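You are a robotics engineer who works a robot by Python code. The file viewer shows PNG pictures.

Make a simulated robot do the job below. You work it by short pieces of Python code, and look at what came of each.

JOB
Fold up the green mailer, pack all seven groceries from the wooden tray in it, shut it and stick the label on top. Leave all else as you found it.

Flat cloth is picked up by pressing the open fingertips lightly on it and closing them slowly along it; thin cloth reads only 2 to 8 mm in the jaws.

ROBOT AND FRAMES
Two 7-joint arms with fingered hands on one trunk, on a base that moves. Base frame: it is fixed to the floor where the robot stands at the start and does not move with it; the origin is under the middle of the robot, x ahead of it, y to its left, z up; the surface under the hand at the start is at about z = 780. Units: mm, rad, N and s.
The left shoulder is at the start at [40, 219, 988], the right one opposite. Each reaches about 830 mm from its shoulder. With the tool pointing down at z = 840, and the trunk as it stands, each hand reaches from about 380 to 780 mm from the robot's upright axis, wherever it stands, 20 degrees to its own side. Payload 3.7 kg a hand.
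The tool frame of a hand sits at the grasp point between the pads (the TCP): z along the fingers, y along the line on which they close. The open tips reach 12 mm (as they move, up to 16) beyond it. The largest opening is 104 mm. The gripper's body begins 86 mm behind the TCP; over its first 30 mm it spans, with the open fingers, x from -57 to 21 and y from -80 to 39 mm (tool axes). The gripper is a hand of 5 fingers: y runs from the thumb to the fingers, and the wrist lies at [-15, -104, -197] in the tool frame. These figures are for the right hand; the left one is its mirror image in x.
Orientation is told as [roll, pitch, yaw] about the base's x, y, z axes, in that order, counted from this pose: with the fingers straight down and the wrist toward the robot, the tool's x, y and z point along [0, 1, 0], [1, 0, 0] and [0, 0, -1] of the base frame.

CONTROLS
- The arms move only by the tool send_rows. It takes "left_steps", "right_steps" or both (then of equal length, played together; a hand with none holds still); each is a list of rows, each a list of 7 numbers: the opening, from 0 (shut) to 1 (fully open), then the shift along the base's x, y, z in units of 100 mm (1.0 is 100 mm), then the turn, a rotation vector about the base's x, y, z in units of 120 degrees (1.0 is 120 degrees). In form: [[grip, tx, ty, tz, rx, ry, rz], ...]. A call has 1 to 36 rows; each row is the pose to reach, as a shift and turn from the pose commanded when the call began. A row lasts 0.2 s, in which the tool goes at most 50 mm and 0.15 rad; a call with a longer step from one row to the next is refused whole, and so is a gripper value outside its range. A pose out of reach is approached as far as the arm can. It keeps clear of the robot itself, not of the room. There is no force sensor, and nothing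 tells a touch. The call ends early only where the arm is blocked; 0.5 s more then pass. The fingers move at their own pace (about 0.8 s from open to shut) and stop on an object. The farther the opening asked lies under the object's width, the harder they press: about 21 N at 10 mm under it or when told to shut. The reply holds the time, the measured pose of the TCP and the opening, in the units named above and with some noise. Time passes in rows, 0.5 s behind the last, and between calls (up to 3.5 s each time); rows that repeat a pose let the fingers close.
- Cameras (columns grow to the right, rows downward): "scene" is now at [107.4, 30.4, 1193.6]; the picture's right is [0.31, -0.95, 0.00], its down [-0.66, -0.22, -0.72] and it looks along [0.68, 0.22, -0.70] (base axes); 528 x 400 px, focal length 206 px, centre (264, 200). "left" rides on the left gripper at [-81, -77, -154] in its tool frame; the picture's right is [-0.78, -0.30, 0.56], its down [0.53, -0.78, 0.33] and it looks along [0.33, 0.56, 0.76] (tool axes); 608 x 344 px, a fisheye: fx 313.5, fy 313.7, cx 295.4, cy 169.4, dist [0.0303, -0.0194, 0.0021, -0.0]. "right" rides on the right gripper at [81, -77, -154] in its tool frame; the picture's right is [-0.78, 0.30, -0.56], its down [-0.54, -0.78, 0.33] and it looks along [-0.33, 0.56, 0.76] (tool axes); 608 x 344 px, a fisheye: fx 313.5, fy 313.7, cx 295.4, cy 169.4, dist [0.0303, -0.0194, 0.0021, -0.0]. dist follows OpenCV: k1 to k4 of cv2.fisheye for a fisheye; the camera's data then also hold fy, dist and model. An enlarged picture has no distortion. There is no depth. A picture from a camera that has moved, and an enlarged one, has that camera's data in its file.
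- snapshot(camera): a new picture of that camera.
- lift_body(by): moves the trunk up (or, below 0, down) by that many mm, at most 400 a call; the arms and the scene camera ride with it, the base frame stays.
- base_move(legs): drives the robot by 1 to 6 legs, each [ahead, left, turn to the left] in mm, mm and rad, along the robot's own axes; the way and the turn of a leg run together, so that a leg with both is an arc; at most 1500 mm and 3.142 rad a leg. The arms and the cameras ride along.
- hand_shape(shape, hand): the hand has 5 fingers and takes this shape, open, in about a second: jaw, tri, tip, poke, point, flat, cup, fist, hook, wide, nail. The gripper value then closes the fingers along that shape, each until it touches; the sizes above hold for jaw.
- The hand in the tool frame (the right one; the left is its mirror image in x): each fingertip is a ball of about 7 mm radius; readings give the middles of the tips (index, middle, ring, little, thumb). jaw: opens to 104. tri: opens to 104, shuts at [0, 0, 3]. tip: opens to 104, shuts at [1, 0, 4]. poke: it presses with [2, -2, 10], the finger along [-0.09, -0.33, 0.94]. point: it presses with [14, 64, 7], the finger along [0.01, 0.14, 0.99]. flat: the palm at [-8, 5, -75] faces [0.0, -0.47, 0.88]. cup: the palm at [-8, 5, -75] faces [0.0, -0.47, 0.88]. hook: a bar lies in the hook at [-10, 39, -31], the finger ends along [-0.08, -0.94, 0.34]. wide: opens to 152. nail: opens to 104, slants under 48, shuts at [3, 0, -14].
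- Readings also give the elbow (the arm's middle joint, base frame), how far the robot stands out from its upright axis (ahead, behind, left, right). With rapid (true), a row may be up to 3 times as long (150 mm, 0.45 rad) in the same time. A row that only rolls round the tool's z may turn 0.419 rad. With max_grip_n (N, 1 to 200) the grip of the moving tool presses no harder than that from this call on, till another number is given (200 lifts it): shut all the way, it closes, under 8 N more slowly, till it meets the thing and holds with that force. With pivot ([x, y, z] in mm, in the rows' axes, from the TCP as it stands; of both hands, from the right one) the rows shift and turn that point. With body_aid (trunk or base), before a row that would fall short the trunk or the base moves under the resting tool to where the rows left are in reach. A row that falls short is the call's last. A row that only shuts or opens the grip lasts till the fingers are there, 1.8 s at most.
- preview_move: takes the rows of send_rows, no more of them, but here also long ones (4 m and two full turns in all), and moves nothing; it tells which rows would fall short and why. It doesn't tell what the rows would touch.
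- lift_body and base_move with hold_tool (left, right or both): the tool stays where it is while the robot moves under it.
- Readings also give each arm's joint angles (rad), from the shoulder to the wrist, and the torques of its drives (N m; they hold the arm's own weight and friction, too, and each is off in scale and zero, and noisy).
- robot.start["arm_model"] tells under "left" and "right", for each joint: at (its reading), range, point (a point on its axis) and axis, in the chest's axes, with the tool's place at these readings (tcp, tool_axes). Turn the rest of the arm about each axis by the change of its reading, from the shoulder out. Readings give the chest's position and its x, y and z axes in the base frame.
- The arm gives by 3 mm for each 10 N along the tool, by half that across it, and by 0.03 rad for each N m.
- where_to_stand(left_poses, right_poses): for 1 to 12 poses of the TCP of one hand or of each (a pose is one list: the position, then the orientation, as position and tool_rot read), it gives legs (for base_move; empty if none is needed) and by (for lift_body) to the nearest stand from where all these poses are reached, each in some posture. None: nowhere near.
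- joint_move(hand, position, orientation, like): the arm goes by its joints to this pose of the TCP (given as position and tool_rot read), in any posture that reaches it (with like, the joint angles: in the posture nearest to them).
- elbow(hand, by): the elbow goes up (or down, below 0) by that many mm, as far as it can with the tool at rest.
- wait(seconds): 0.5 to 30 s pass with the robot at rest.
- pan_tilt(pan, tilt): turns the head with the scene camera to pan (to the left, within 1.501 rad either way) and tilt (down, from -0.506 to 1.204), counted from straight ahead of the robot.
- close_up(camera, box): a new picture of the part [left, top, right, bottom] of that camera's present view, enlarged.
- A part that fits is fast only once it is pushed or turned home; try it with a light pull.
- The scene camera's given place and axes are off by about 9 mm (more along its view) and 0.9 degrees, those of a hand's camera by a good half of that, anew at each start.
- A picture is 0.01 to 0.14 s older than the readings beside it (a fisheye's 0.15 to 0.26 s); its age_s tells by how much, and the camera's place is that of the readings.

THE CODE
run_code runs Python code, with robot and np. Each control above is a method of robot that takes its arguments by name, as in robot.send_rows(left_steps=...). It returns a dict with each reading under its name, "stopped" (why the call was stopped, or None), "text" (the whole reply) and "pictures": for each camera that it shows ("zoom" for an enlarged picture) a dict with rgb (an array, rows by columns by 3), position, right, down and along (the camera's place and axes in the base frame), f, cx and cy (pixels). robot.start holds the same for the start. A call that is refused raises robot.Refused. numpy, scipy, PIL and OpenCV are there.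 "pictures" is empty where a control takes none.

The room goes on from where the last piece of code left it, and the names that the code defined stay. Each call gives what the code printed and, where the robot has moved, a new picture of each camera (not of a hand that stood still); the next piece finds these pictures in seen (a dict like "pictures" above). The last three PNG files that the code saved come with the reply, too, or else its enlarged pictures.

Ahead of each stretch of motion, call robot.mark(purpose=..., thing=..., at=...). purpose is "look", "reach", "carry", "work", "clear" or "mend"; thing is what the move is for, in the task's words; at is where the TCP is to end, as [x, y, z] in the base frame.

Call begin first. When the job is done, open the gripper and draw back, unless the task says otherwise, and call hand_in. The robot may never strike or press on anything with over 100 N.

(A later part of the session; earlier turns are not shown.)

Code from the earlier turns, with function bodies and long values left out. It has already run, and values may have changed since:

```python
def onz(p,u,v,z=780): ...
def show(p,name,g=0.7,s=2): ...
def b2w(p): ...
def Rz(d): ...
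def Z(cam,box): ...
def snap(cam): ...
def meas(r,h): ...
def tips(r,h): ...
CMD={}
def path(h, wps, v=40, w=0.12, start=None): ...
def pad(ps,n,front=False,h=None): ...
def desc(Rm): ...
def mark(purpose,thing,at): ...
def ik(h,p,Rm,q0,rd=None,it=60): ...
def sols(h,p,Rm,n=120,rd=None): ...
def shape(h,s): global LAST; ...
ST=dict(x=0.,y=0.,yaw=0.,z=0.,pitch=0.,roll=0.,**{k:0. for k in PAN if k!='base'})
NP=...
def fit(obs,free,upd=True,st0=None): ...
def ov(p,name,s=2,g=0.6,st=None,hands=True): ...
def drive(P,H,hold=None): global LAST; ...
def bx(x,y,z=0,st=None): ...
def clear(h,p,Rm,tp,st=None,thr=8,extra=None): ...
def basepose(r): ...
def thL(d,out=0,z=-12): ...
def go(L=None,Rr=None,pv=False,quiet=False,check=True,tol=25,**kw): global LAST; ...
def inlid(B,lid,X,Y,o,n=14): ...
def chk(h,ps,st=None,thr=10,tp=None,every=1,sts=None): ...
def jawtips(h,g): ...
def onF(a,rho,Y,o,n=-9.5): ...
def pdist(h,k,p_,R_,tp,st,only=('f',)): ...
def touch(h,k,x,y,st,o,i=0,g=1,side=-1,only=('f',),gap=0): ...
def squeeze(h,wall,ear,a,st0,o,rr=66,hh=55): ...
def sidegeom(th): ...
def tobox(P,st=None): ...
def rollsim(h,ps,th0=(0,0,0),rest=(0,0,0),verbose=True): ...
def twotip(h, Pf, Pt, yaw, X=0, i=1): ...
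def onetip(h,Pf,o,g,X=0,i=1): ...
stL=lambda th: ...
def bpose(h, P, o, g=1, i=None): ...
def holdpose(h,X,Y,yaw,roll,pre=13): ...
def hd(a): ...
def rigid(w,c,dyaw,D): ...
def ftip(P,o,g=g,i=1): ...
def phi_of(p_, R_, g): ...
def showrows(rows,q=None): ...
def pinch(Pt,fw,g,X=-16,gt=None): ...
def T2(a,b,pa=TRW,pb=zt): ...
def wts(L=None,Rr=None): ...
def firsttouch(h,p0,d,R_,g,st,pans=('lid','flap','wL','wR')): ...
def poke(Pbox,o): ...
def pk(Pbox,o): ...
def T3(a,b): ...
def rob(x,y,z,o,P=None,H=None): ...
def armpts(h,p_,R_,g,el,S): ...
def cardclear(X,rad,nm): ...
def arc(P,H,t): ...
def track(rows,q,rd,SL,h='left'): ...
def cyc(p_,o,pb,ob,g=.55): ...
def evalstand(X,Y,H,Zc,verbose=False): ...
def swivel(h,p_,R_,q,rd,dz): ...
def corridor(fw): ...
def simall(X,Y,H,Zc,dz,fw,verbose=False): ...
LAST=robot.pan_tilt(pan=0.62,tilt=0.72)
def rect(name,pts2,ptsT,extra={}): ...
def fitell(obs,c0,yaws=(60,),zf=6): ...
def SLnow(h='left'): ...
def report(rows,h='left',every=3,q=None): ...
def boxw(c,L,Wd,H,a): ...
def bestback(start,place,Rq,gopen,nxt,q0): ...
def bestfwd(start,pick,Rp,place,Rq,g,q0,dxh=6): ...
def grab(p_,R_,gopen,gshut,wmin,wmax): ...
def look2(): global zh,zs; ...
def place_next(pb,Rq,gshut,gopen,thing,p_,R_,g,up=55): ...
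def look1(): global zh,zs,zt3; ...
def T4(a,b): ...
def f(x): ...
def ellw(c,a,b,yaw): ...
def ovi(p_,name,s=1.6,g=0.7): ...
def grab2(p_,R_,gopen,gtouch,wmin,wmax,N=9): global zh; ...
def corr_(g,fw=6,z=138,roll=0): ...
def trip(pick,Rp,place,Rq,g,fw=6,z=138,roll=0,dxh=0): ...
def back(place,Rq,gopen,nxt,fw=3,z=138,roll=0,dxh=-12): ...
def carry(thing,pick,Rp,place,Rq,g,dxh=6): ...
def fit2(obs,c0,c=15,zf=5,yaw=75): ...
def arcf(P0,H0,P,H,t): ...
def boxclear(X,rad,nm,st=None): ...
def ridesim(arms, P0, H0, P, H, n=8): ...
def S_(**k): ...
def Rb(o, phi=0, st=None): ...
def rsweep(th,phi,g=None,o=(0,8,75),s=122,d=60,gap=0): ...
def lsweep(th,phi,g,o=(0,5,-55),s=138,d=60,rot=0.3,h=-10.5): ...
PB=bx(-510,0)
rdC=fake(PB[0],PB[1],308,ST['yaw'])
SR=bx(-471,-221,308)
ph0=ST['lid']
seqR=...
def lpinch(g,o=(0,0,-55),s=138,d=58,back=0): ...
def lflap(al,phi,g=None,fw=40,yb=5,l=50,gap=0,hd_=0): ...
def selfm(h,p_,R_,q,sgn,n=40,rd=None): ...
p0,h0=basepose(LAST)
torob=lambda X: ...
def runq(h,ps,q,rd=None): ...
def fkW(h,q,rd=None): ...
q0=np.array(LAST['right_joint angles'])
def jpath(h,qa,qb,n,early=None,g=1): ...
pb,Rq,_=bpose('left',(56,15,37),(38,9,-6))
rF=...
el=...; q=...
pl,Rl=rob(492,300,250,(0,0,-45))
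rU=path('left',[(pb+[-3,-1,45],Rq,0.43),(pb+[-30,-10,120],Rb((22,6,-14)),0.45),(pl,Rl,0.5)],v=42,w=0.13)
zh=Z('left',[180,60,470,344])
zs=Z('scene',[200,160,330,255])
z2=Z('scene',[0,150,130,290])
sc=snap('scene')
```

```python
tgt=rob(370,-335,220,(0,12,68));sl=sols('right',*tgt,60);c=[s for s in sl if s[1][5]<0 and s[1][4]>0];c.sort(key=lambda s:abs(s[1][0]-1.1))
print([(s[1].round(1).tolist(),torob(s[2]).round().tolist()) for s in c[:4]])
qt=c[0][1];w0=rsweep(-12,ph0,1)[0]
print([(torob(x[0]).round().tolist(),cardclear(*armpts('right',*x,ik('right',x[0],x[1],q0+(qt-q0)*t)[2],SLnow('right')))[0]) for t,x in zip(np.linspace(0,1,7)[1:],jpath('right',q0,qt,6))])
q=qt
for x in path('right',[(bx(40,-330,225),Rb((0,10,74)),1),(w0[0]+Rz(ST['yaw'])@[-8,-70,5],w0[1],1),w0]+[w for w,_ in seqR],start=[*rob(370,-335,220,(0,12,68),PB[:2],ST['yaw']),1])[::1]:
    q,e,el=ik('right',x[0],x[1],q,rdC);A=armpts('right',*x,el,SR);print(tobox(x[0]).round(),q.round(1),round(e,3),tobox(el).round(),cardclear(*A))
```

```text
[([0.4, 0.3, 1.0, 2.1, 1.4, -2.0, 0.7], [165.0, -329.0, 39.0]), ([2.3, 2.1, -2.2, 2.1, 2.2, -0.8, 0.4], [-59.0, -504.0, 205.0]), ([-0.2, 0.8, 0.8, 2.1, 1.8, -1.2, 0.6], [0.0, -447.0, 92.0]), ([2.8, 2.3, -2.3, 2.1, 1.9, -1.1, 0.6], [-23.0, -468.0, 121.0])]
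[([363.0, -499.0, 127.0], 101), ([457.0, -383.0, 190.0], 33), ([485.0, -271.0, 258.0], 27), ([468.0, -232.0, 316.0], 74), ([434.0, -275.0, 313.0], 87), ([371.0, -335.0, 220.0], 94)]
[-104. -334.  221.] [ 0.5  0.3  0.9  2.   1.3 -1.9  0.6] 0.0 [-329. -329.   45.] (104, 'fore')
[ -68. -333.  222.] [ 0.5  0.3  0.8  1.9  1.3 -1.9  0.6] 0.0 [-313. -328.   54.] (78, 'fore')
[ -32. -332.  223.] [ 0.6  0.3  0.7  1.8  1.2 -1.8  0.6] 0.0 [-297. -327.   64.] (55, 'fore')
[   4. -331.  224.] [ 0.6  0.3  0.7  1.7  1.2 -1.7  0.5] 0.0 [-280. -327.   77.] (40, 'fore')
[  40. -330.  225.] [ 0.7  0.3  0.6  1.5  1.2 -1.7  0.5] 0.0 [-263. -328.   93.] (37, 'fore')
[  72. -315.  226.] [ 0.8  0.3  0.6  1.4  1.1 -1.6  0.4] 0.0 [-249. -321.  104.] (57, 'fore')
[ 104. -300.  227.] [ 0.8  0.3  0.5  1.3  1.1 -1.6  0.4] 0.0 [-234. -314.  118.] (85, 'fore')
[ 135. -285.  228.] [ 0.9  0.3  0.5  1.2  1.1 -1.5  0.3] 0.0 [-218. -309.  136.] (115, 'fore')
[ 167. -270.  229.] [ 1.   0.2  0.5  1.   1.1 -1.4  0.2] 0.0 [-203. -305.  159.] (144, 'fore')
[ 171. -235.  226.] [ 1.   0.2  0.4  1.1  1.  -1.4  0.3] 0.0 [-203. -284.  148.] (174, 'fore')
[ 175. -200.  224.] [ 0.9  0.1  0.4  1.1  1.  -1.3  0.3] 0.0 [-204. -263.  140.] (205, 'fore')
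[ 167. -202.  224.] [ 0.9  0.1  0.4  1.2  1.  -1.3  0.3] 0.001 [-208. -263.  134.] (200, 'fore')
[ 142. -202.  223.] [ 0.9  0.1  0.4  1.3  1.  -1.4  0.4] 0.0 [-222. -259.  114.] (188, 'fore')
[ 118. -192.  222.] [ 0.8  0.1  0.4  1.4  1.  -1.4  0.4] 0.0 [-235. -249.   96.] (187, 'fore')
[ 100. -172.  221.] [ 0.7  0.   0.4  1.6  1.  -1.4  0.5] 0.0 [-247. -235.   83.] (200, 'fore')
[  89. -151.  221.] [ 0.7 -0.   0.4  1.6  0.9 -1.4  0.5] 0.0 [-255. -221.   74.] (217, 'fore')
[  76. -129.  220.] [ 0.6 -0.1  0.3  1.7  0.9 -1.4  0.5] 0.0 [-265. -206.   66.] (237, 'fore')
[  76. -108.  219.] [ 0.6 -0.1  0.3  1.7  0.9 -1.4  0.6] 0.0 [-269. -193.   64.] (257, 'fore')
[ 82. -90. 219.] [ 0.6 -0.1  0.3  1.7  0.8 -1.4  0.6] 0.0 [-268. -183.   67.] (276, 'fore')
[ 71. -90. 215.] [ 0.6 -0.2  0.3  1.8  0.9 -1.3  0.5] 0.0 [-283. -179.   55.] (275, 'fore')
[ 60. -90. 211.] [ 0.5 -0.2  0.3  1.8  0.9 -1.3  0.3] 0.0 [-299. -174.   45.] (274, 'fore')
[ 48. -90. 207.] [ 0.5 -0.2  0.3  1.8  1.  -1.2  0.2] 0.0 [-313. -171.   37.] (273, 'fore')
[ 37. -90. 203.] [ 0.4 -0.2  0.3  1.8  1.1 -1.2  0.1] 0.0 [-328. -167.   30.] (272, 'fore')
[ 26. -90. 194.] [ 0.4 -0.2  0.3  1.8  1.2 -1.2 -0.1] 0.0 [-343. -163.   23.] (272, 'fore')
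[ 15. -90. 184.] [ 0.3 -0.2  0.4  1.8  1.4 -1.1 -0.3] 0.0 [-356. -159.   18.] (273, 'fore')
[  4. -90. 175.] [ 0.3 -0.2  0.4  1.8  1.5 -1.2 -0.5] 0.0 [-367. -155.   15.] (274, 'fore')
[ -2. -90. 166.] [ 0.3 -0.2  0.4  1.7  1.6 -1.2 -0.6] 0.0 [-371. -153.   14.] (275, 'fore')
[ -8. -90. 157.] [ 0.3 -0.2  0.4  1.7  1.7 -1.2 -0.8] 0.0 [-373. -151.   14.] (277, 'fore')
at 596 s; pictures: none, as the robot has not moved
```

```python
def simjm(h,qa,qb,rd,S,n=8,st=None):
    for t in np.linspace(0,1,n+1):
        q=qa+(qb-qa)*t;p_,R_=fkW(h,q,rd);el=ik(h,p_,R_,q,rd)[2];A=armpts(h,p_,R_,1,el,S);print('  ',tobox(p_).round(),desc(Rz(-ST['yaw'])@R_).round(),tobox(el).round(),cardclear(*A),boxclear(*A,st))
tg=(bx(40,-320,230),Rb((0,10,72)))
qt,e,el=ik('right',*tg,[0.9,0.9,-0.6,1.6,2.0,-0.7,0.5],rdC);print(qt.round(2),e,tobox(el))
print('direct');simjm('right',q0,qt,rdC,SR)
for v in [(300,-420,190,(-5,30,20)),(330,-380,200,(0,25,40))]:
    ps=path('right',[(*rob(*v),1)]);q,em,el=runq('right',ps,q0);print(v,q.round(1));simjm('right',q,qt,rdC,SR)
```

```text
[ 0.6  1.2 -0.4  1.6  2.2 -0.7  0.4] 0.00013876221064740415 [-384.7 -512.2  214.9]
direct
   [-280. -544.   52.] [-16.  38.   0.] [-710. -430.  310.] (25, 'f1_8') (375, 'RO:upper')
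   [-235. -571.   77.] [-13.  34.  -1.] [-670. -467.  335.] (-3, 'f2_8') (375, 'RO:upper')
   [-177. -573.  102.] [-10.  30.   1.] [-623. -497.  349.] (-1, 'f2_4') (375, 'RO:upper')
   [-115. -551.  125.] [-7. 28.  6.] [-573. -519.  352.] (-4, 'f3_0') (355, 'RO:cam')
   [ -57. -508.  143.] [-4. 26. 15.] [-523. -532.  343.] (9, 'palm') (305, 'wR:f0_8')
   [ -11. -453.  161.] [-1. 23. 26.] [-477. -538.  324.] (41, 'wrist') (241, 'wR:f0_8')
   [  20. -396.  181.] [ 1. 20. 39.] [-437. -537.  294.] (48, 'fore') (180, 'wR:f0_8')
   [  36. -349.  204.] [ 2. 17. 55.] [-405. -528.  257.] (50, 'fore') (132, 'wR:f0_8')
   [  40. -320.  230.] [ 0. 10. 72.] [-385. -512.  215.] (48, 'fore') (102, 'wR:f0_8')
(300, -420, 190, (-5, 30, 20)) [ 1.   2.4 -1.4  2.4  1.4  0.2  0.6]
   [-210. -420.  187.] [-5. 30. 20.] [-657. -442.  440.] (105, 'f3_8') (304, 'RO:th10')
   [-170. -430.  183.] [-5. 27. 20.] [-620. -474.  428.] (85, 'f3_5') (296, 'RO:th10')
   [-128. -430.  182.] [-4. 25. 22.] [-582. -501.  410.] (72, 'f3_0') (270, 'wR:f0_8')
   [ -87. -419.  184.] [-3. 23. 26.] [-543. -520.  387.] (72, 'palm') (238, 'wR:f0_8')
   [ -49. -401.  189.] [-3. 21. 32.] [-505. -533.  359.] (89, 'palm') (204, 'wR:f0_8')
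   [ -16. -379.  197.] [-2. 18. 40.] [-469. -538.  327.] (89, 'wrist') (172, 'wR:f0_8')
   [   9. -355.  206.] [-1. 16. 49.] [-437. -536.  291.] (71, 'fore') (142, 'wR:f0_8')
   [  28. -335.  218.] [-1. 13. 60.] [-408. -528.  254.] (58, 'fore') (119, 'wR:f0_8')
   [  40. -320.  230.] [ 0. 10. 72.] [-385. -512.  215.] (48, 'fore') (102, 'wR:f0_8')
(330, -380, 200, (0, 25, 40)) [ 0.6  2.3 -1.2  2.3  1.1  0.5  1.3]
   [-180. -380.  197.] [-0. 25. 40.] [-576. -462.  487.] (114, 'f3_0') (261, 'RO:th10')
   [-134. -400.  191.] [-2. 26. 38.] [-556. -489.  457.] (83, 'f3_0') (255, 'RO:th10')
   [ -91. -412.  187.] [-5. 26. 38.] [-534. -510.  424.] (68, 'palm') (241, 'wR:f0_8')
   [ -52. -415.  185.] [-8. 24. 40.] [-510. -525.  390.] (71, 'palm') (228, 'wR:f0_8')
   [ -20. -409.  185.] [-10.  21.  44.] [-485. -535.  355.] (78, 'wrist') (212, 'wR:f0_8')
   [   6. -393.  187.] [-11.  17.  49.] [-460. -538.  319.] (72, 'fore') (191, 'wR:f0_8')
   [  25. -371.  195.] [-11.  12.  55.] [-434. -536.  283.] (60, 'fore') (164, 'wR:f0_8')
   [  36. -345.  209.] [-9.  8. 63.] [-409. -527.  248.] (52, 'fore') (133, 'wR:f0_8')
   [  40. -320.  230.] [ 0. 10. 72.] [-385. -512.  215.] (48, 'fore') (102, 'wR:f0_8')
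at 596 s; pictures: none, as the robot has not moved
```

```python
w0=rsweep(-12,ph0,1)[0]
mark('reach','right wing of the lid',w0[0])
shape('right','jaw')
ps=path('right',[(*rob(315,-410,200,(-5,28,22)),1)],v=45,w=0.14);go(Rr=ps)
p0,h0=basepose(LAST)
ridesim({'left':(*meas(LAST,'left'),0.5,b2w(LAST['left_elbow']),SLnow()),'right':(*meas(LAST,'right'),1,b2w(LAST['right_elbow']),SLnow('right'))},p0,h0,PB[:2]+[0,15],ST['yaw'],n=4)
r=drive(PB[:2]+[0,15],ST['yaw'])
LAST=robot.pan_tilt(pan=0.0,tilt=0.62)
```

```text
right jaw 95.8 [[4.6, 56.5, 2.8], [-11.2, 52.2, 5.6], [-27.2, 50.4, 2.1], [-44.4, 45.2, -12.6], [0.2, -57.1, 2.6]]
t 599.1 stopped None
 right p [-220.8 -774.9  200. ] err [-0.1  4.6  0. ] yfr [-13.5  28.1  21.8] w 102.6 jaw q [1.09, 2.38, -1.4, 2.45, 1.89, -0.04, 0.19] elb [-689. -751.  418.]
[-469.0, -326.0] -9 l [64.0, -102.0, 249.0] (524, 'f0_8') (70, 'flap:f1_1') r [-221.0, -775.0, 200.0] (166, 'f1_8') (576, 'RO:upper')
[-446.0, -264.0] -6 l [74.0, -10.0, 249.0] (618, 'f0_8') (56, 'flap:f1_2') r [-172.0, -698.0, 200.0] (123, 'f1_8') (515, 'RO:upper')
[-427.0, -201.0] -2 l [78.0, 83.0, 249.0] (709, 'upper') (49, 'wL:f1_3') r [-129.0, -619.0, 200.0] (83, 'f1_8') (447, 'RO:th10')
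[-411.0, -137.0] 1 l [77.0, 175.0, 249.0] (765, 'upper') (58, 'wL:f1_6') r [-89.0, -537.0, 200.0] (78, 'f3_8') (361, 'RO:th10')
[-399.0, -72.0] 4 l [70.0, 267.0, 249.0] (825, 'upper') (114, 'wL:f0_8') r [-55.0, -453.0, 200.0] (130, 'f3_7') (276, 'RO:th10')
leg [60.8972242600344, 257.3030577466446, 0.22877192464058002]
(array([-396.4,  -68.5,    0. ]), np.float64(4.175796811112548))
t 601.5 stopped None
 left p [ 70.3 270.4 248.9] err [-1.5  4.2 -1.1] yfr [  3.8   0.3 -45.1] w 50.3 jaw q [0.73, 1.16, -0.23, 1.74, 1.72, -1.23, 0.62] elb [-293.  448.  227.]
 right p [ -55.1 -450.3  198.8] err [-2.9  4.2 -1.2] yfr [-0.6 28.  21.7] w 102.6 jaw q [1.09, 2.38, -1.4, 2.45, 1.89, -0.04, 0.19] elb [-513. -530.  415.]
at 603 s; pictures: scene, right, left
```

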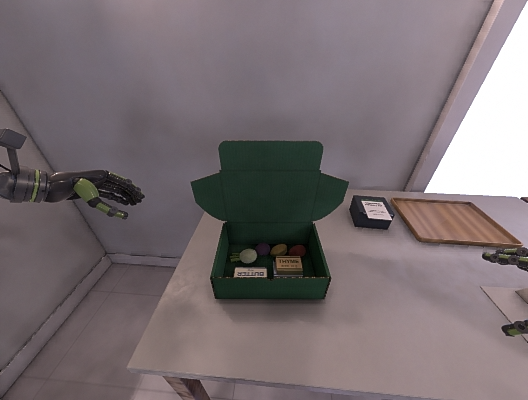

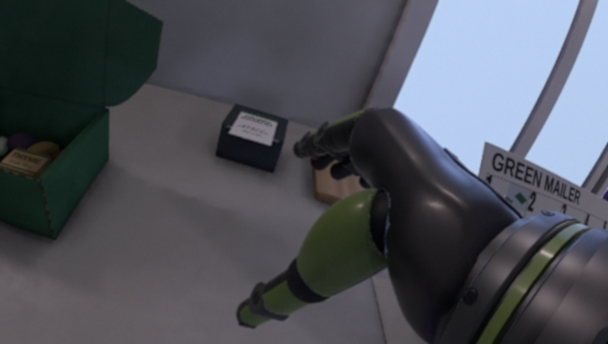

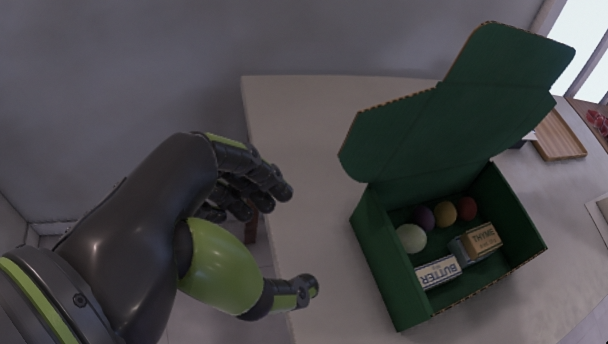

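```python
zl=Z('left',[320,10,608,344]);ov(zl,'h.png',s=1.6,g=0.55,hands=False)
zs=Z('scene',[165,130,385,310]);ov(zs,'s.png',g=0.5,hands=False)
zr=Z('right',[0,0,250,250]);ov(zr,'r.png',s=1.4,g=0.5,hands=False)
w0=rsweep(-12,ph0,1)[0]
ps=path('right',[(bx(-80,-330,220),Rb((0,15,55)),1),(bx(60,-295,228),Rb((0,10,72)),1),(w0[0]+Rz(ST['yaw'])@[-8,-70,5],w0[1],1),w0]+[w for w,_ in seqR],v=48,w=0.14);print(len(ps))
go(Rr=ps,pv=True)
q=LAST['right_joint angles']
for x in ps[:14]: q,e,el=ik('right',x[0],x[1],q);print(tobox(x[0]).round(),q.round(1),round(e,3),tobox(el).round())
```

```text
30
30 rows every row is in reach

[-170. -380.  204.] [ 1.2  2.3 -1.4  2.4  2.  -0.2  0.2] 0.0 [-637. -461.  386.]
[-147. -367.  208.] [ 1.2  2.1 -1.4  2.3  2.1 -0.3  0.2] 0.0 [-612. -481.  363.]
[-125. -355.  212.] [ 1.3  2.  -1.4  2.2  2.2 -0.3  0.2] 0.0 [-583. -497.  346.]
[-102. -342.  216.] [ 1.4  1.9 -1.4  2.1  2.3 -0.4  0.2] 0.0 [-553. -508.  331.]
[ -80. -330.  220.] [ 1.4  1.8 -1.5  2.   2.4 -0.5  0.2] 0.0 [-522. -516.  320.]
[ -45. -321.  222.] [ 1.4  1.7 -1.5  1.9  2.5 -0.5  0.1] 0.0 [-482. -520.  313.]
[ -10. -312.  224.] [ 1.4  1.6 -1.5  1.8  2.6 -0.5  0.1] 0.0 [-443. -519.  308.]
[  25. -304.  226.] [ 1.4  1.4 -1.5  1.6  2.7 -0.5  0. ] 0.0 [-405. -514.  303.]
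[  60. -295.  228.] [ 1.4  1.3 -1.5  1.5  2.8 -0.5 -0. ] 0.001 [-367. -503.  294.]
[  96. -287.  228.] [ 1.4  1.2 -1.4  1.3  2.8 -0.6 -0.1] 0.001 [-331. -488.  285.]
[ 131. -278.  229.] [ 1.4  1.  -1.4  1.2  2.8 -0.6 -0.1] 0.001 [-295. -467.  276.]
[ 167. -270.  229.] [ 1.4  0.9 -1.4  0.9  2.8 -0.7 -0.1] 0.001 [-258. -437.  269.]
[ 171. -235.  226.] [ 1.4  0.9 -1.4  1.   2.8 -0.6 -0.1] 0.0 [-254. -433.  268.]
[ 175. -200.  224.] [ 1.4  0.8 -1.4  1.1  2.8 -0.5 -0.1] 0.0 [-247. -425.  266.]
at 603 s; pictures: scene, h.png, s.png, r.png
```

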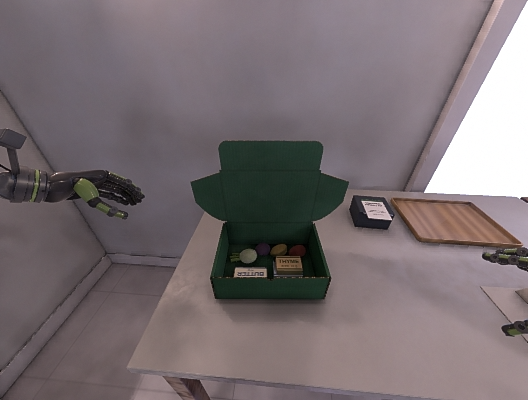

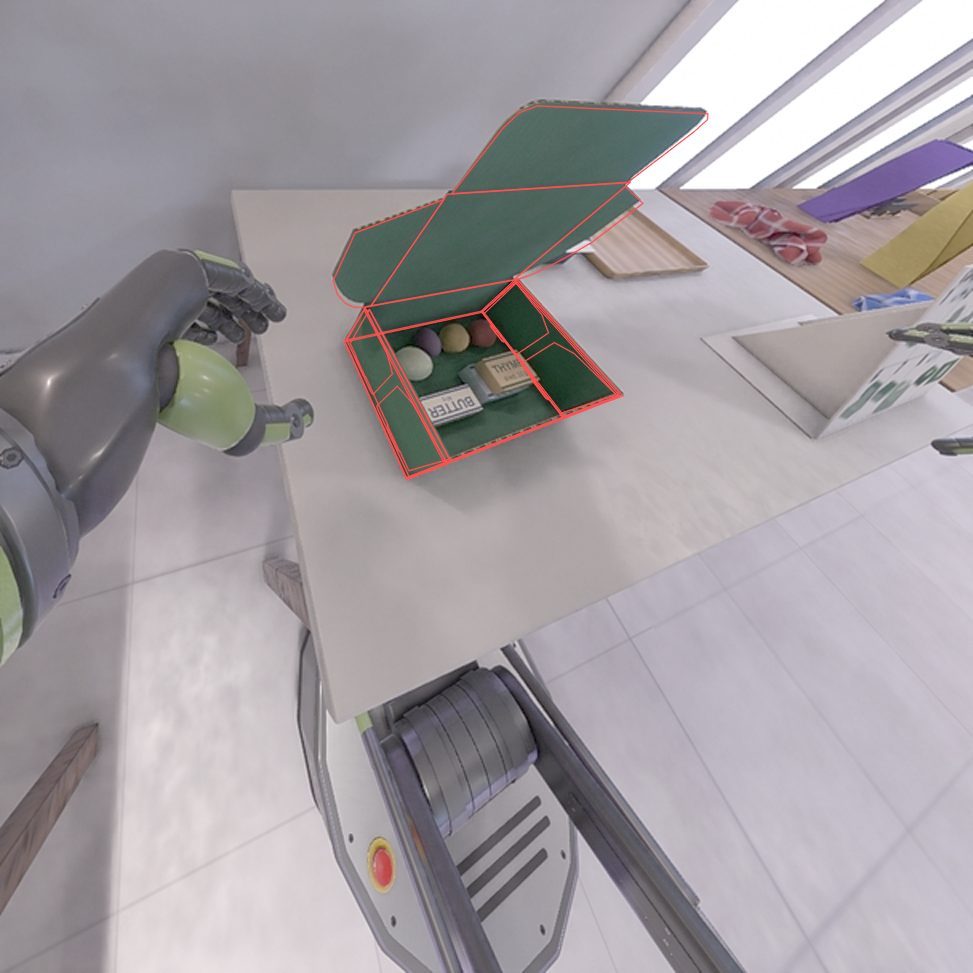

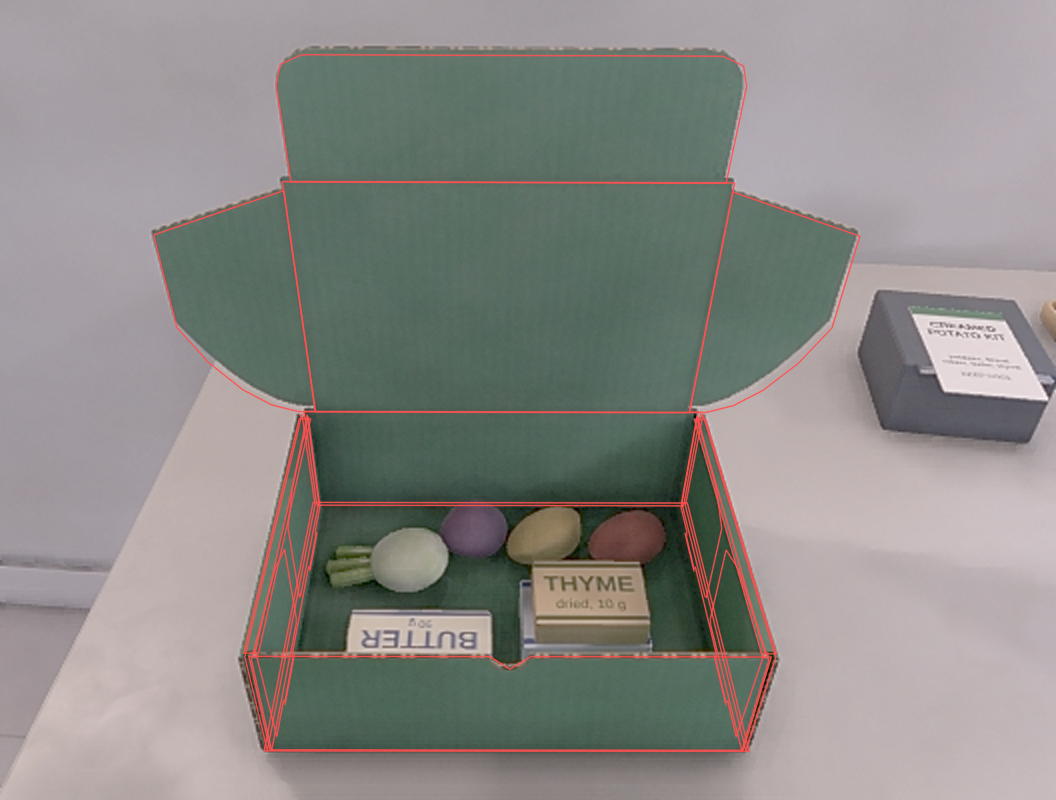

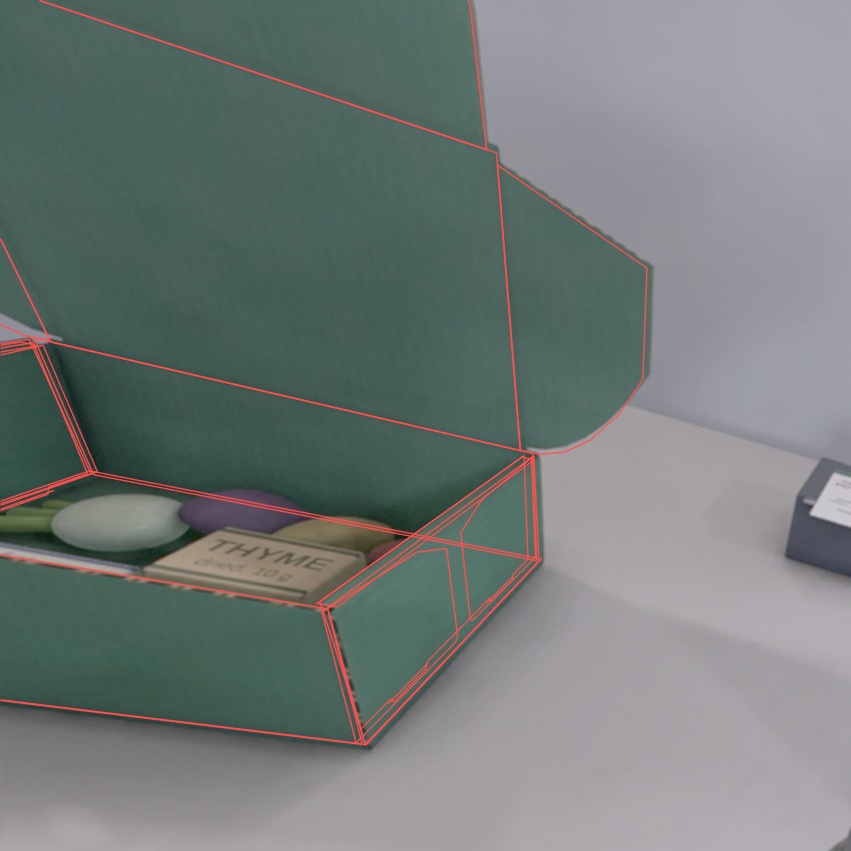

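```python
wLp=lpinch(0.42)[0];w0=rsweep(-10,ph0,1)[0]
rR=path('right',[(bx(-80,-330,220),Rb((0,15,55)),1),(bx(60,-295,228),Rb((0,10,72)),1),(w0[0]+Rz(ST['yaw'])@[-14,-62,5],w0[1],1),(w0[0]+Rz(ST['yaw'])@[0,-30,2],w0[1],1),w0],v=45,w=0.14)
pre=lpinch(0.45,back=62)[0];pre[0]=pre[0]+[0,0,-12]
rL=path('left',[(bx(45,290,255),Rb((0,0,-51)),0.5,4),(*pre,4),(*wLp,5)])
print(len(rR),len(rL))
for h,rows in (('right',rR),('left',rL)):
    q=LAST[h+'_joint angles'];cc=(999,'');cb=(999,'')
    for x in rows:
        q,e,el=ik(h,x[0],x[1],q);A=armpts(h,*x,el,SLnow(h));cc=min(cc,cardclear(*A));cb=min(cb,boxclear(*A))
    print(h,cc,cb,q.round(1))
    assert cc[0]>25 and cb[0]>3
mark('reach','wings of the lid',w0[0])
go(L=pad(rL,len(rR)),Rr=rR)
def look3(bl=[150,40,500,344],br=[110,40,460,344],bs=[165,130,385,310],st=None):
    global zl,zr,zs
    zl=Z('left',bl);ov(zl,'l.png',s=1.4,g=0.5,st=st)
    zr=Z('right',br);ov(zr,'r.png',s=1.4,g=0.5,st=st)
    zs=Z('scene',bs);ov(zs,'s.png',g=0.5,st=st)
look3()
```

```text
14 13
right (69, 'fore') (9, 'wR:th8') [ 1.4  0.8 -1.4  1.1  2.8 -0.5 -0.1]
left (793, 'th10') (20, 'wL:f0_8') [ 0.9  0.7 -0.5  1.5  1.5 -1.1  0.7]
t 606.8 stopped None
 left p [187.8 159.1 230.3] err [-0.6  3.8 -0.4] yfr [ -0.1   5.2 -54.8] w 42.7 jaw q [0.93, 0.74, -0.45, 1.54, 1.46, -1.08, 0.7] elb [-187.  374.  183.]
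 right p [ 295.9 -233.9  222.3] err [-1.6  1.8 -1.6] yfr [15.4 19.7 74.2] w 102.6 jaw q [1.18, 0.82, -1.06, 1.13, 2.4, -0.58, 0.15] elb [-111. -487.  234.]
at 607 s; pictures: scene, right, left, l.png, r.png, s.png
```

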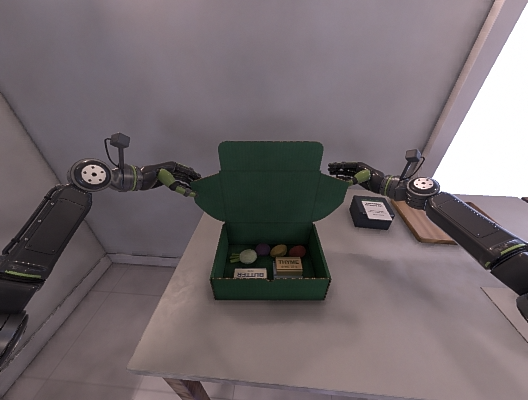

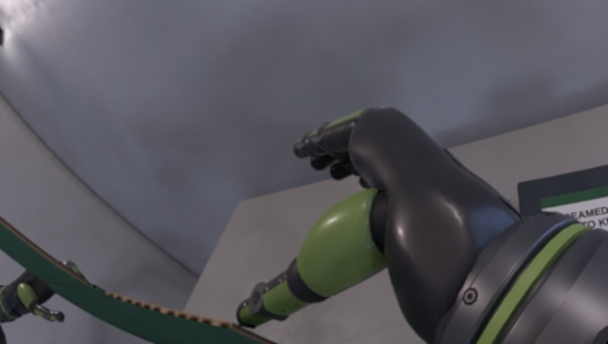

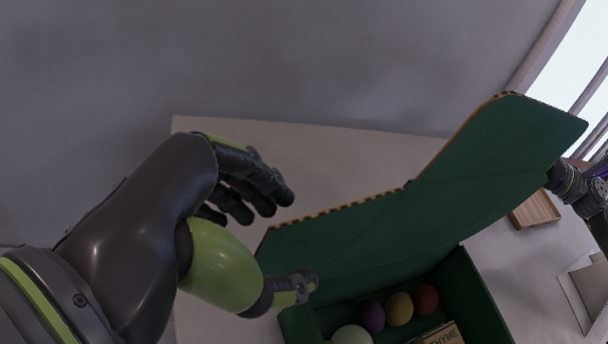

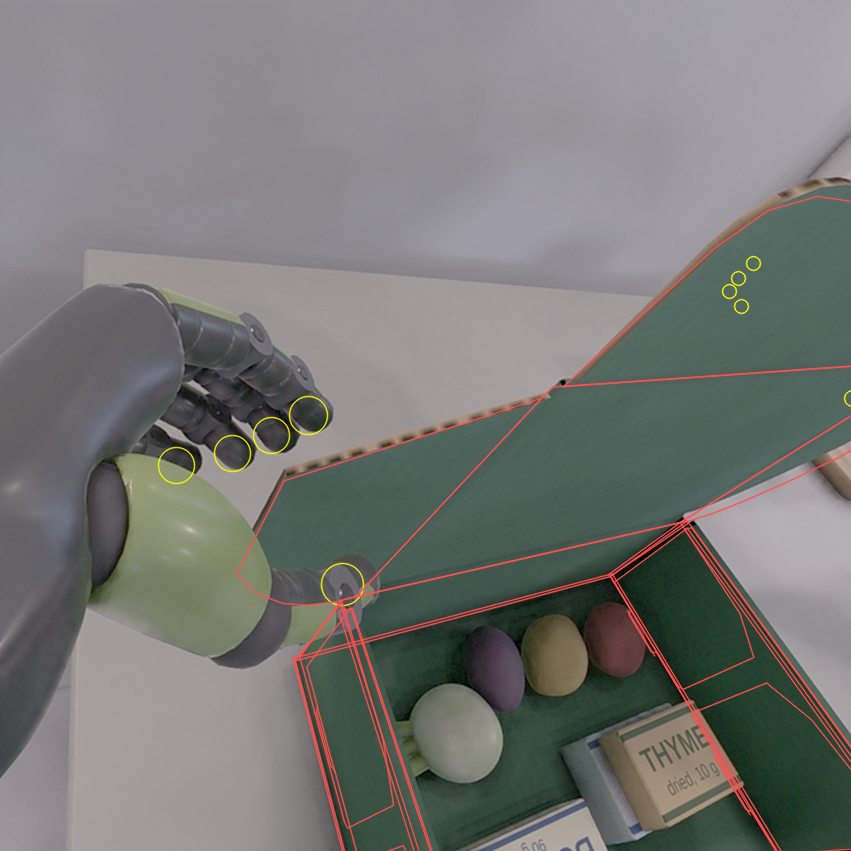

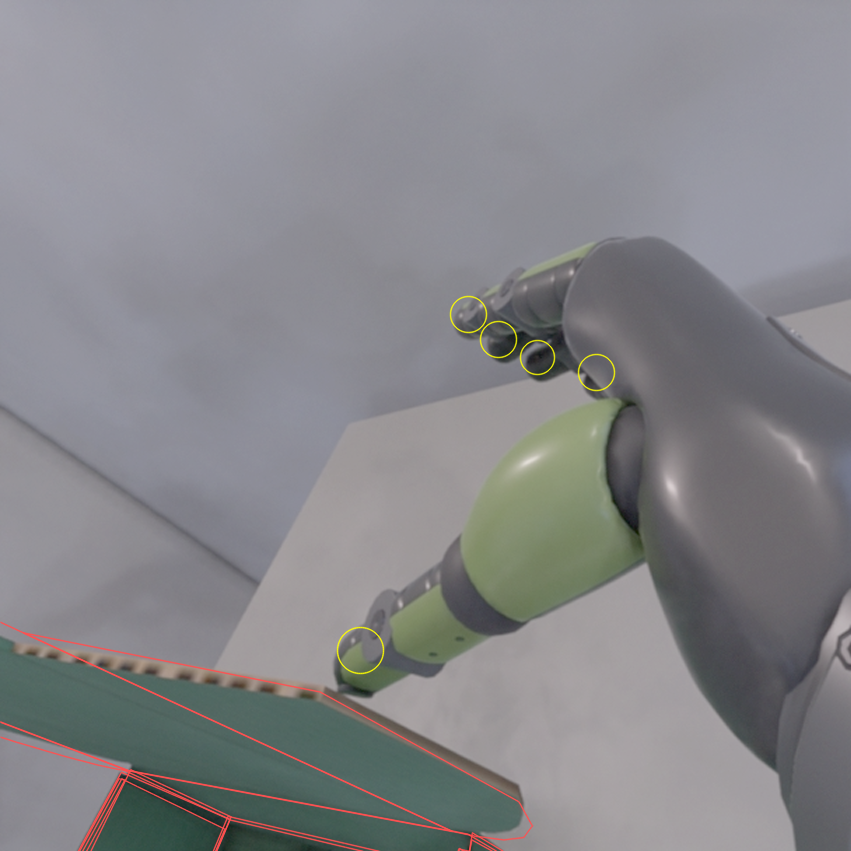

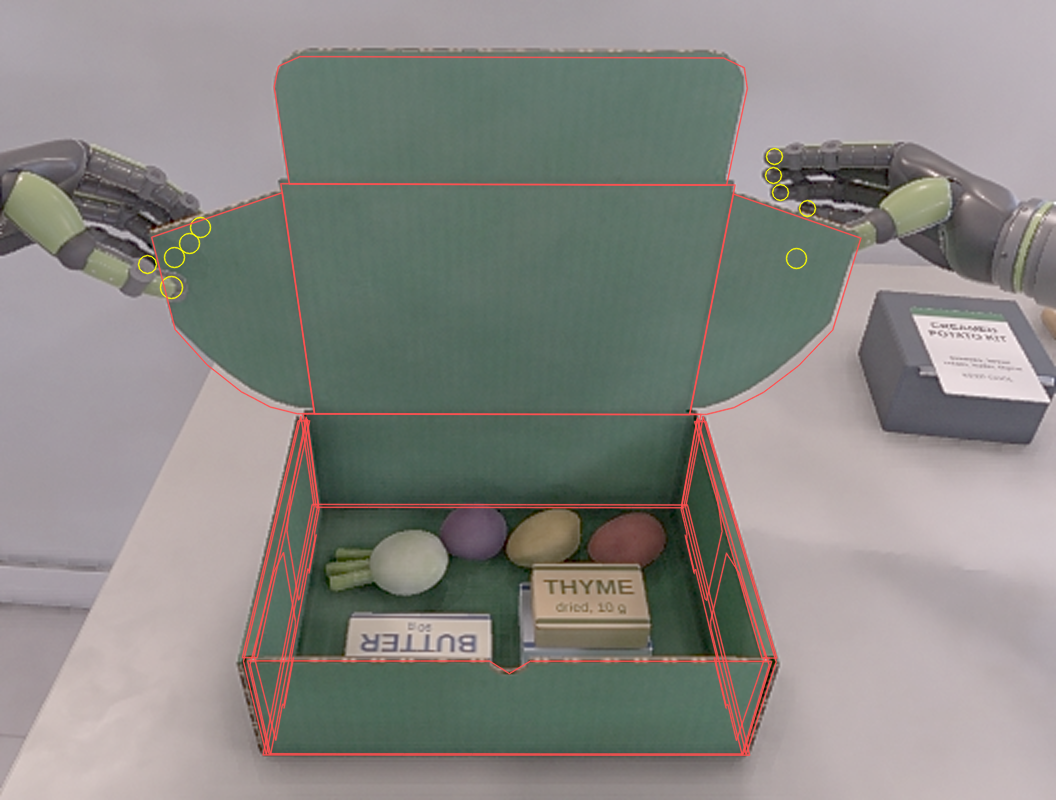

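```python
wLp=lpinch(0.0,d=52,s=134)[0]
ths=[(2,1),(14,1),(27,1),(40,1),(53,1),(66,1),(78,0.97),(90,0.9),(100,0.78)]
rR=[rsweep(t,ph0,g)[0] for t,g in ths]+[rsweep(110,ph0,gap=12)[0]]
rL=path('left',[(wLp[0],wLp[1],0.25,1),(*wLp,3)])
mark('work','right wing of the lid',rR[-1][0])
go(L=pad(rL,4+len(rR)),Rr=[list(CMD['right'])]*4+rR)
look3(st=S_(wR=110))
```

```text
t 611.8 stopped None
 left p [187.3 151.  225.4] err [-1.8  1.6 -1.3] yfr [ -0.4   5.6 -54.9] w 0.0 jaw q [0.92, 0.74, -0.46, 1.55, 1.45, -1.07, 0.7] elb [-185.  371.  179.]
 right p [ 192.8 -168.8  219.4] err [-3.   2.6 -0.2] yfr [15.7 19.9 74.3] w 72.8 jaw q [1.29, 1.07, -1.41, 1.75, 2.17, -0.12, 0.59] elb [-157. -541.  265.]
at 612 s; pictures: scene, right, left, l.png, r.png, s.png
```

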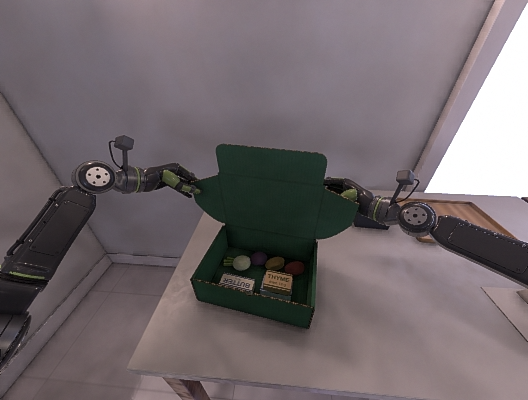

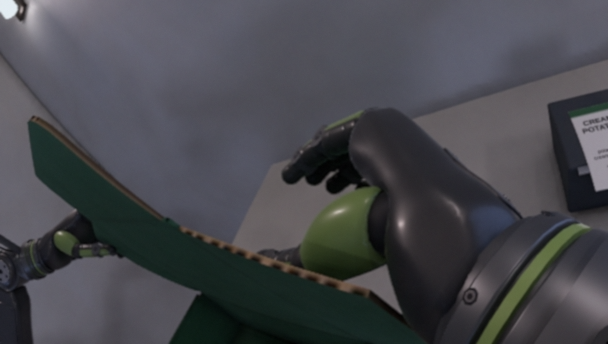

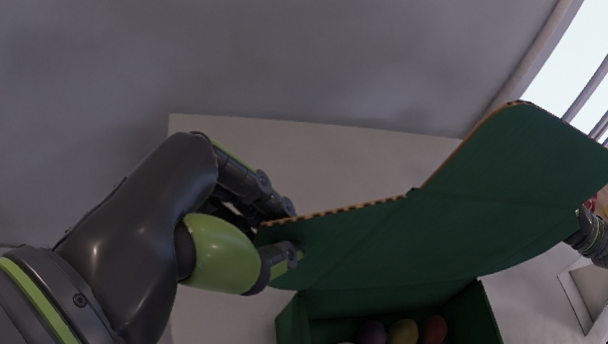

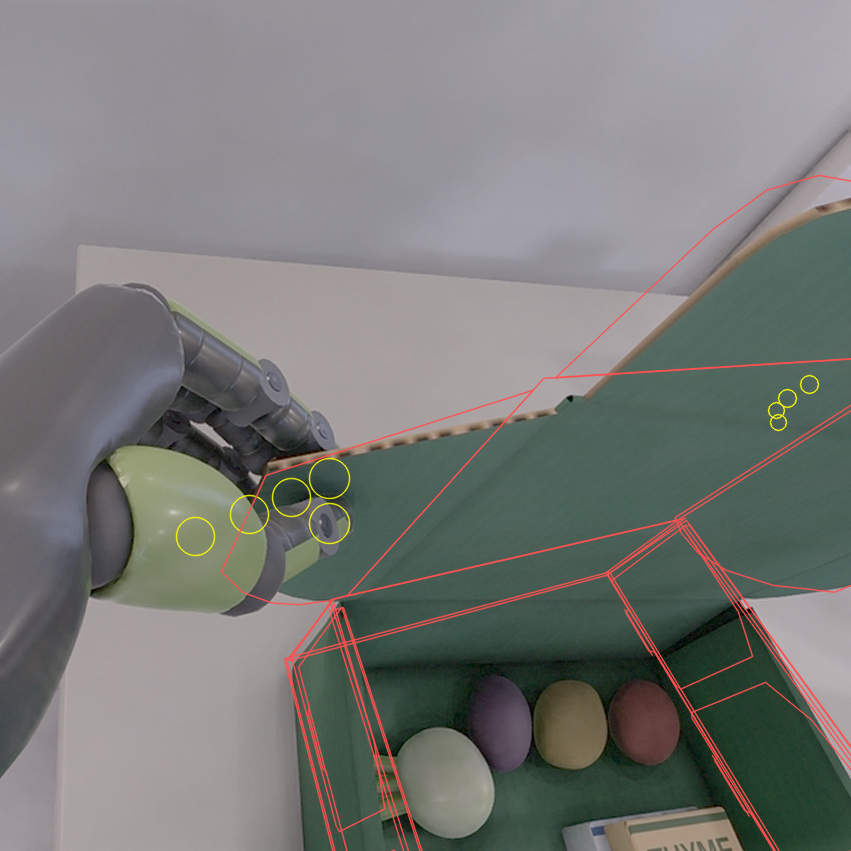

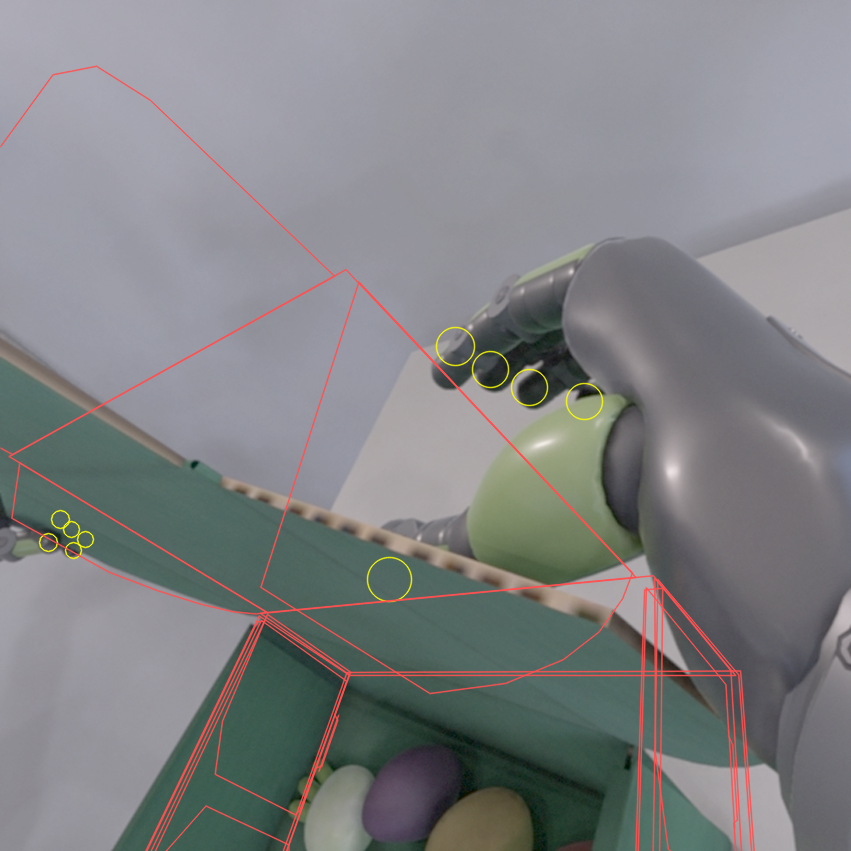

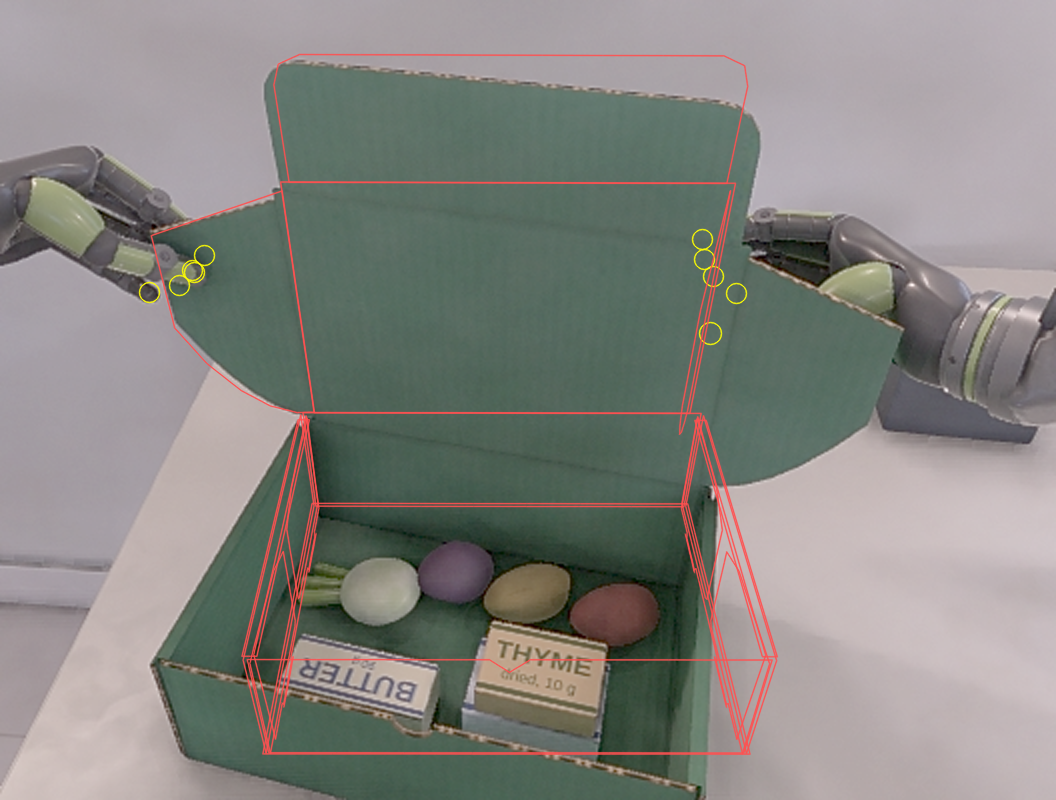

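```python
print(NP)
zs=Z('scene',[165,130,385,345]);show(zs,'s.png',g=0.5,s=2)
zr=Z('right',[150,170,450,344]);show(zr,'r.png',g=0.5,s=1.4)
```

```text
{'sLBf': ('base', 69, 136.7), 'sLBn': ('base', 33.3, 136.7), 'sLFf': ('base', -34, 136.7), 'sLFn': ('base', -69.7, 136.7), 'sRBf': ('base', 69, -136.7), 'sRBn': ('base', 33.3, -136.7), 'sRFf': ('base', -34, -136.7), 'sRFn': ('base', -69.7, -136.7), 'FLc': ('base', -98.5, 141), 'FRc': ('base', -98.5, -141), 'BLc': ('base', 98.5, 141), 'BRc': ('base', 98.5, -141), 'FWl': ('F', -189.2, 141), 'FWr': ('F', -189.2, -141), 'notchL': ('F', -189.2, 11), 'notchR': ('F', -189.2, -11), 'BWl': ('B', 192.5, 141), 'BWr': ('B', 192.5, -141), 'lidLc': ('lid', 192.5, 133), 'lidRc': ('lid', 192.5, -133), 'lidLf': ('lid', 378, 133), 'lidRf': ('lid', 378, -133), 'flapL': ('flap', 457.5, 116), 'flapR': ('flap', 457.5, -116), 'eFL1': ('eFL', -171.6, 232), 'eFL2': ('eFL', -183.2, 207), 'eFL0': ('eFL', -101.5, 231), 'eBL1': ('eBL', 171.6, 232), 'eBL2': ('eBL', 183.2, 207), 'eBL0': ('eBL', 101.5, 231), 'LOb': ('LO', 97.3, 237), 'LOf': ('LO', -97.3, 237), 'LIb': ('LI', 91, 333.7), 'LIf': ('LI', -91, 333.7), 'wL1': ('wL', 271, 215.4), 'wL2': ('wL', 342.5, 215.4), 'eFR1': ('eFR', -171.6, -232), 'eFR2': ('eFR', -183.2, -207), 'eFR0': ('eFR', -101.5, -231), 'eBR1': ('eBR', 171.6, -232), 'eBR2': ('eBR', 183.2, -207), 'eBR0': ('eBR', 101.5, -231), 'ROb': ('RO', 97.3, -237), 'ROf': ('RO', -97.3, -237), 'RIb': ('RI', 91, -333.7), 'RIf': ('RI', -91, -333.7), 'wR1': ('wR', 271, -215.4), 'wR2': ('wR', 342.5, -215.4), 'tLFn': ('LI', -66, 337), 'tLFf': ('LI', -37, 337), 'tLBn': ('LI', 37, 337), 'tLBf': ('LI', 66, 337), 'LIhf': ('LI', -94, 245), 'LIhb': ('LI', 94, 245), 'tRFn': ('RI', -66, -337), 'tRFf': ('RI', -37, -337), 'tRBn': ('RI', 37, -337), 'tRBf': ('RI',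 66, -337)}
at 612 s; pictures: s.png, r.png
```

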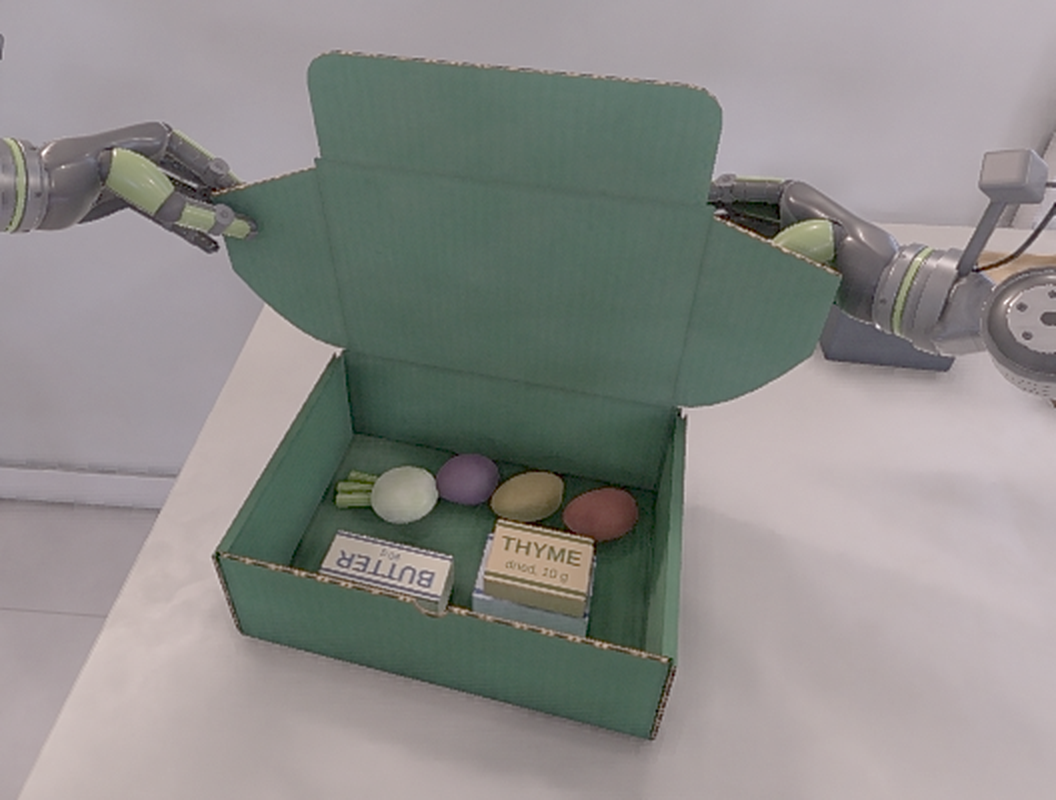

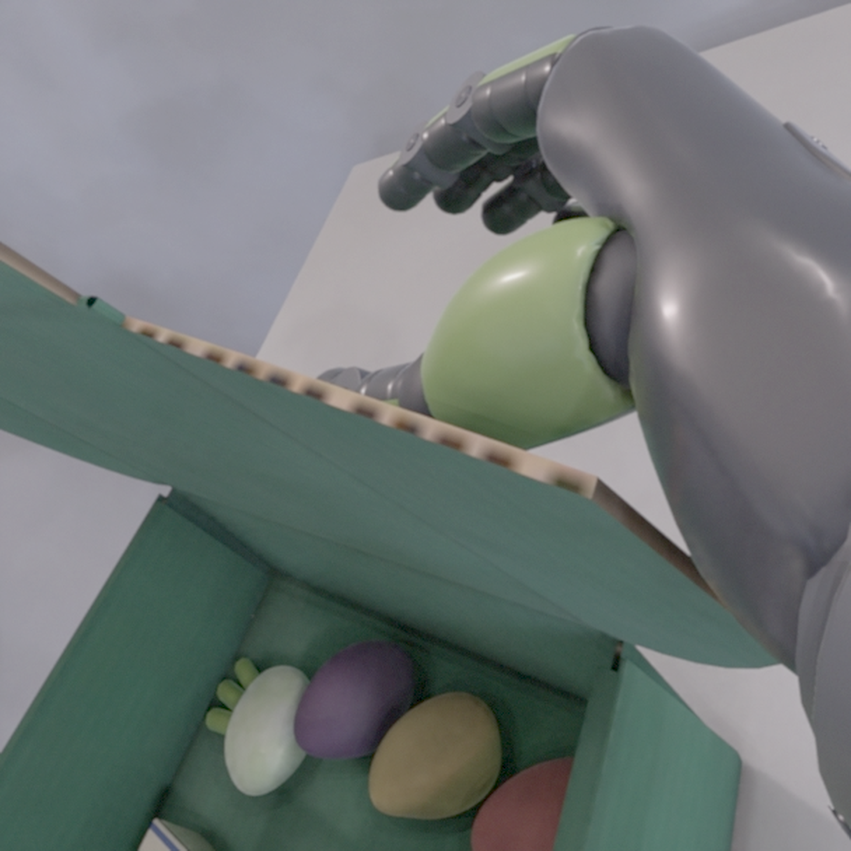

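```python
ST_before=dict(ST)
obs=[(zs,2,{'FLc':(243,633),'FRc':(653,737),'FWl':(220,555),'FWr':(668,661),'notchL':(414,603),'notchR':(446,611),'lidLf':(317,160),'lidRf':(714,205),'wL2':(214,195),'wL1':(232,268),'wR2':(838,274),'wR1':(815,352),'lidLc':(343,349),'lidRc':(676,405)}),(zr,1.4,{'wR2':(592,496),'lidRf':(88,300)})]
fit(obs,['x','y','yaw','lid','wL','wR']);ov(zs,'s.png',g=0.5)
print(tobox(tips(LAST,'left')).round(),tobox(tips(LAST,'right')).round())
print(clear('right',*meas(LAST,'right'),LAST['right_fingertips']),clear('left',*meas(LAST,'left'),LAST['left_fingertips']))
```

```text
{'x': 69.4, 'y': -24.6, 'yaw': -9.4, 'lid': 2.4, 'wL': 6.7, 'wR': 0.6} res {'FLc': 0.8, 'FRc': 3.0, 'FWl': 0.1, 'FWr': 0.9, 'notchL': 1.5, 'notchR': 2.5, 'lidLf': 2.1, 'lidRf': 3.0, 'wL2': 1.1, 'wL1': 3.0, 'wR2': 0.3, 'wR1': 4.2, 'lidLc': 4.7, 'lidRc': 5.2}
[[ 93. 187. 227.]
 [ 92. 198. 216.]
 [ 92. 209. 202.]
 [ 84. 227. 199.]
 [ 79. 187. 223.]] [[ 186. -113.  228.]
 [ 189. -116.  212.]
 [ 192. -124.  198.]
 [ 194. -141.  186.]
 [ 105. -123.  214.]]
['lid:th9=-3', 'wR:th8=-4'] ['wL:f0_8=-6', 'wL:f1_8=-6', 'wL:f2_8=-5', 'wL:f3_8=5', 'wL:th10=2']
at 612 s; pictures: s.png
```

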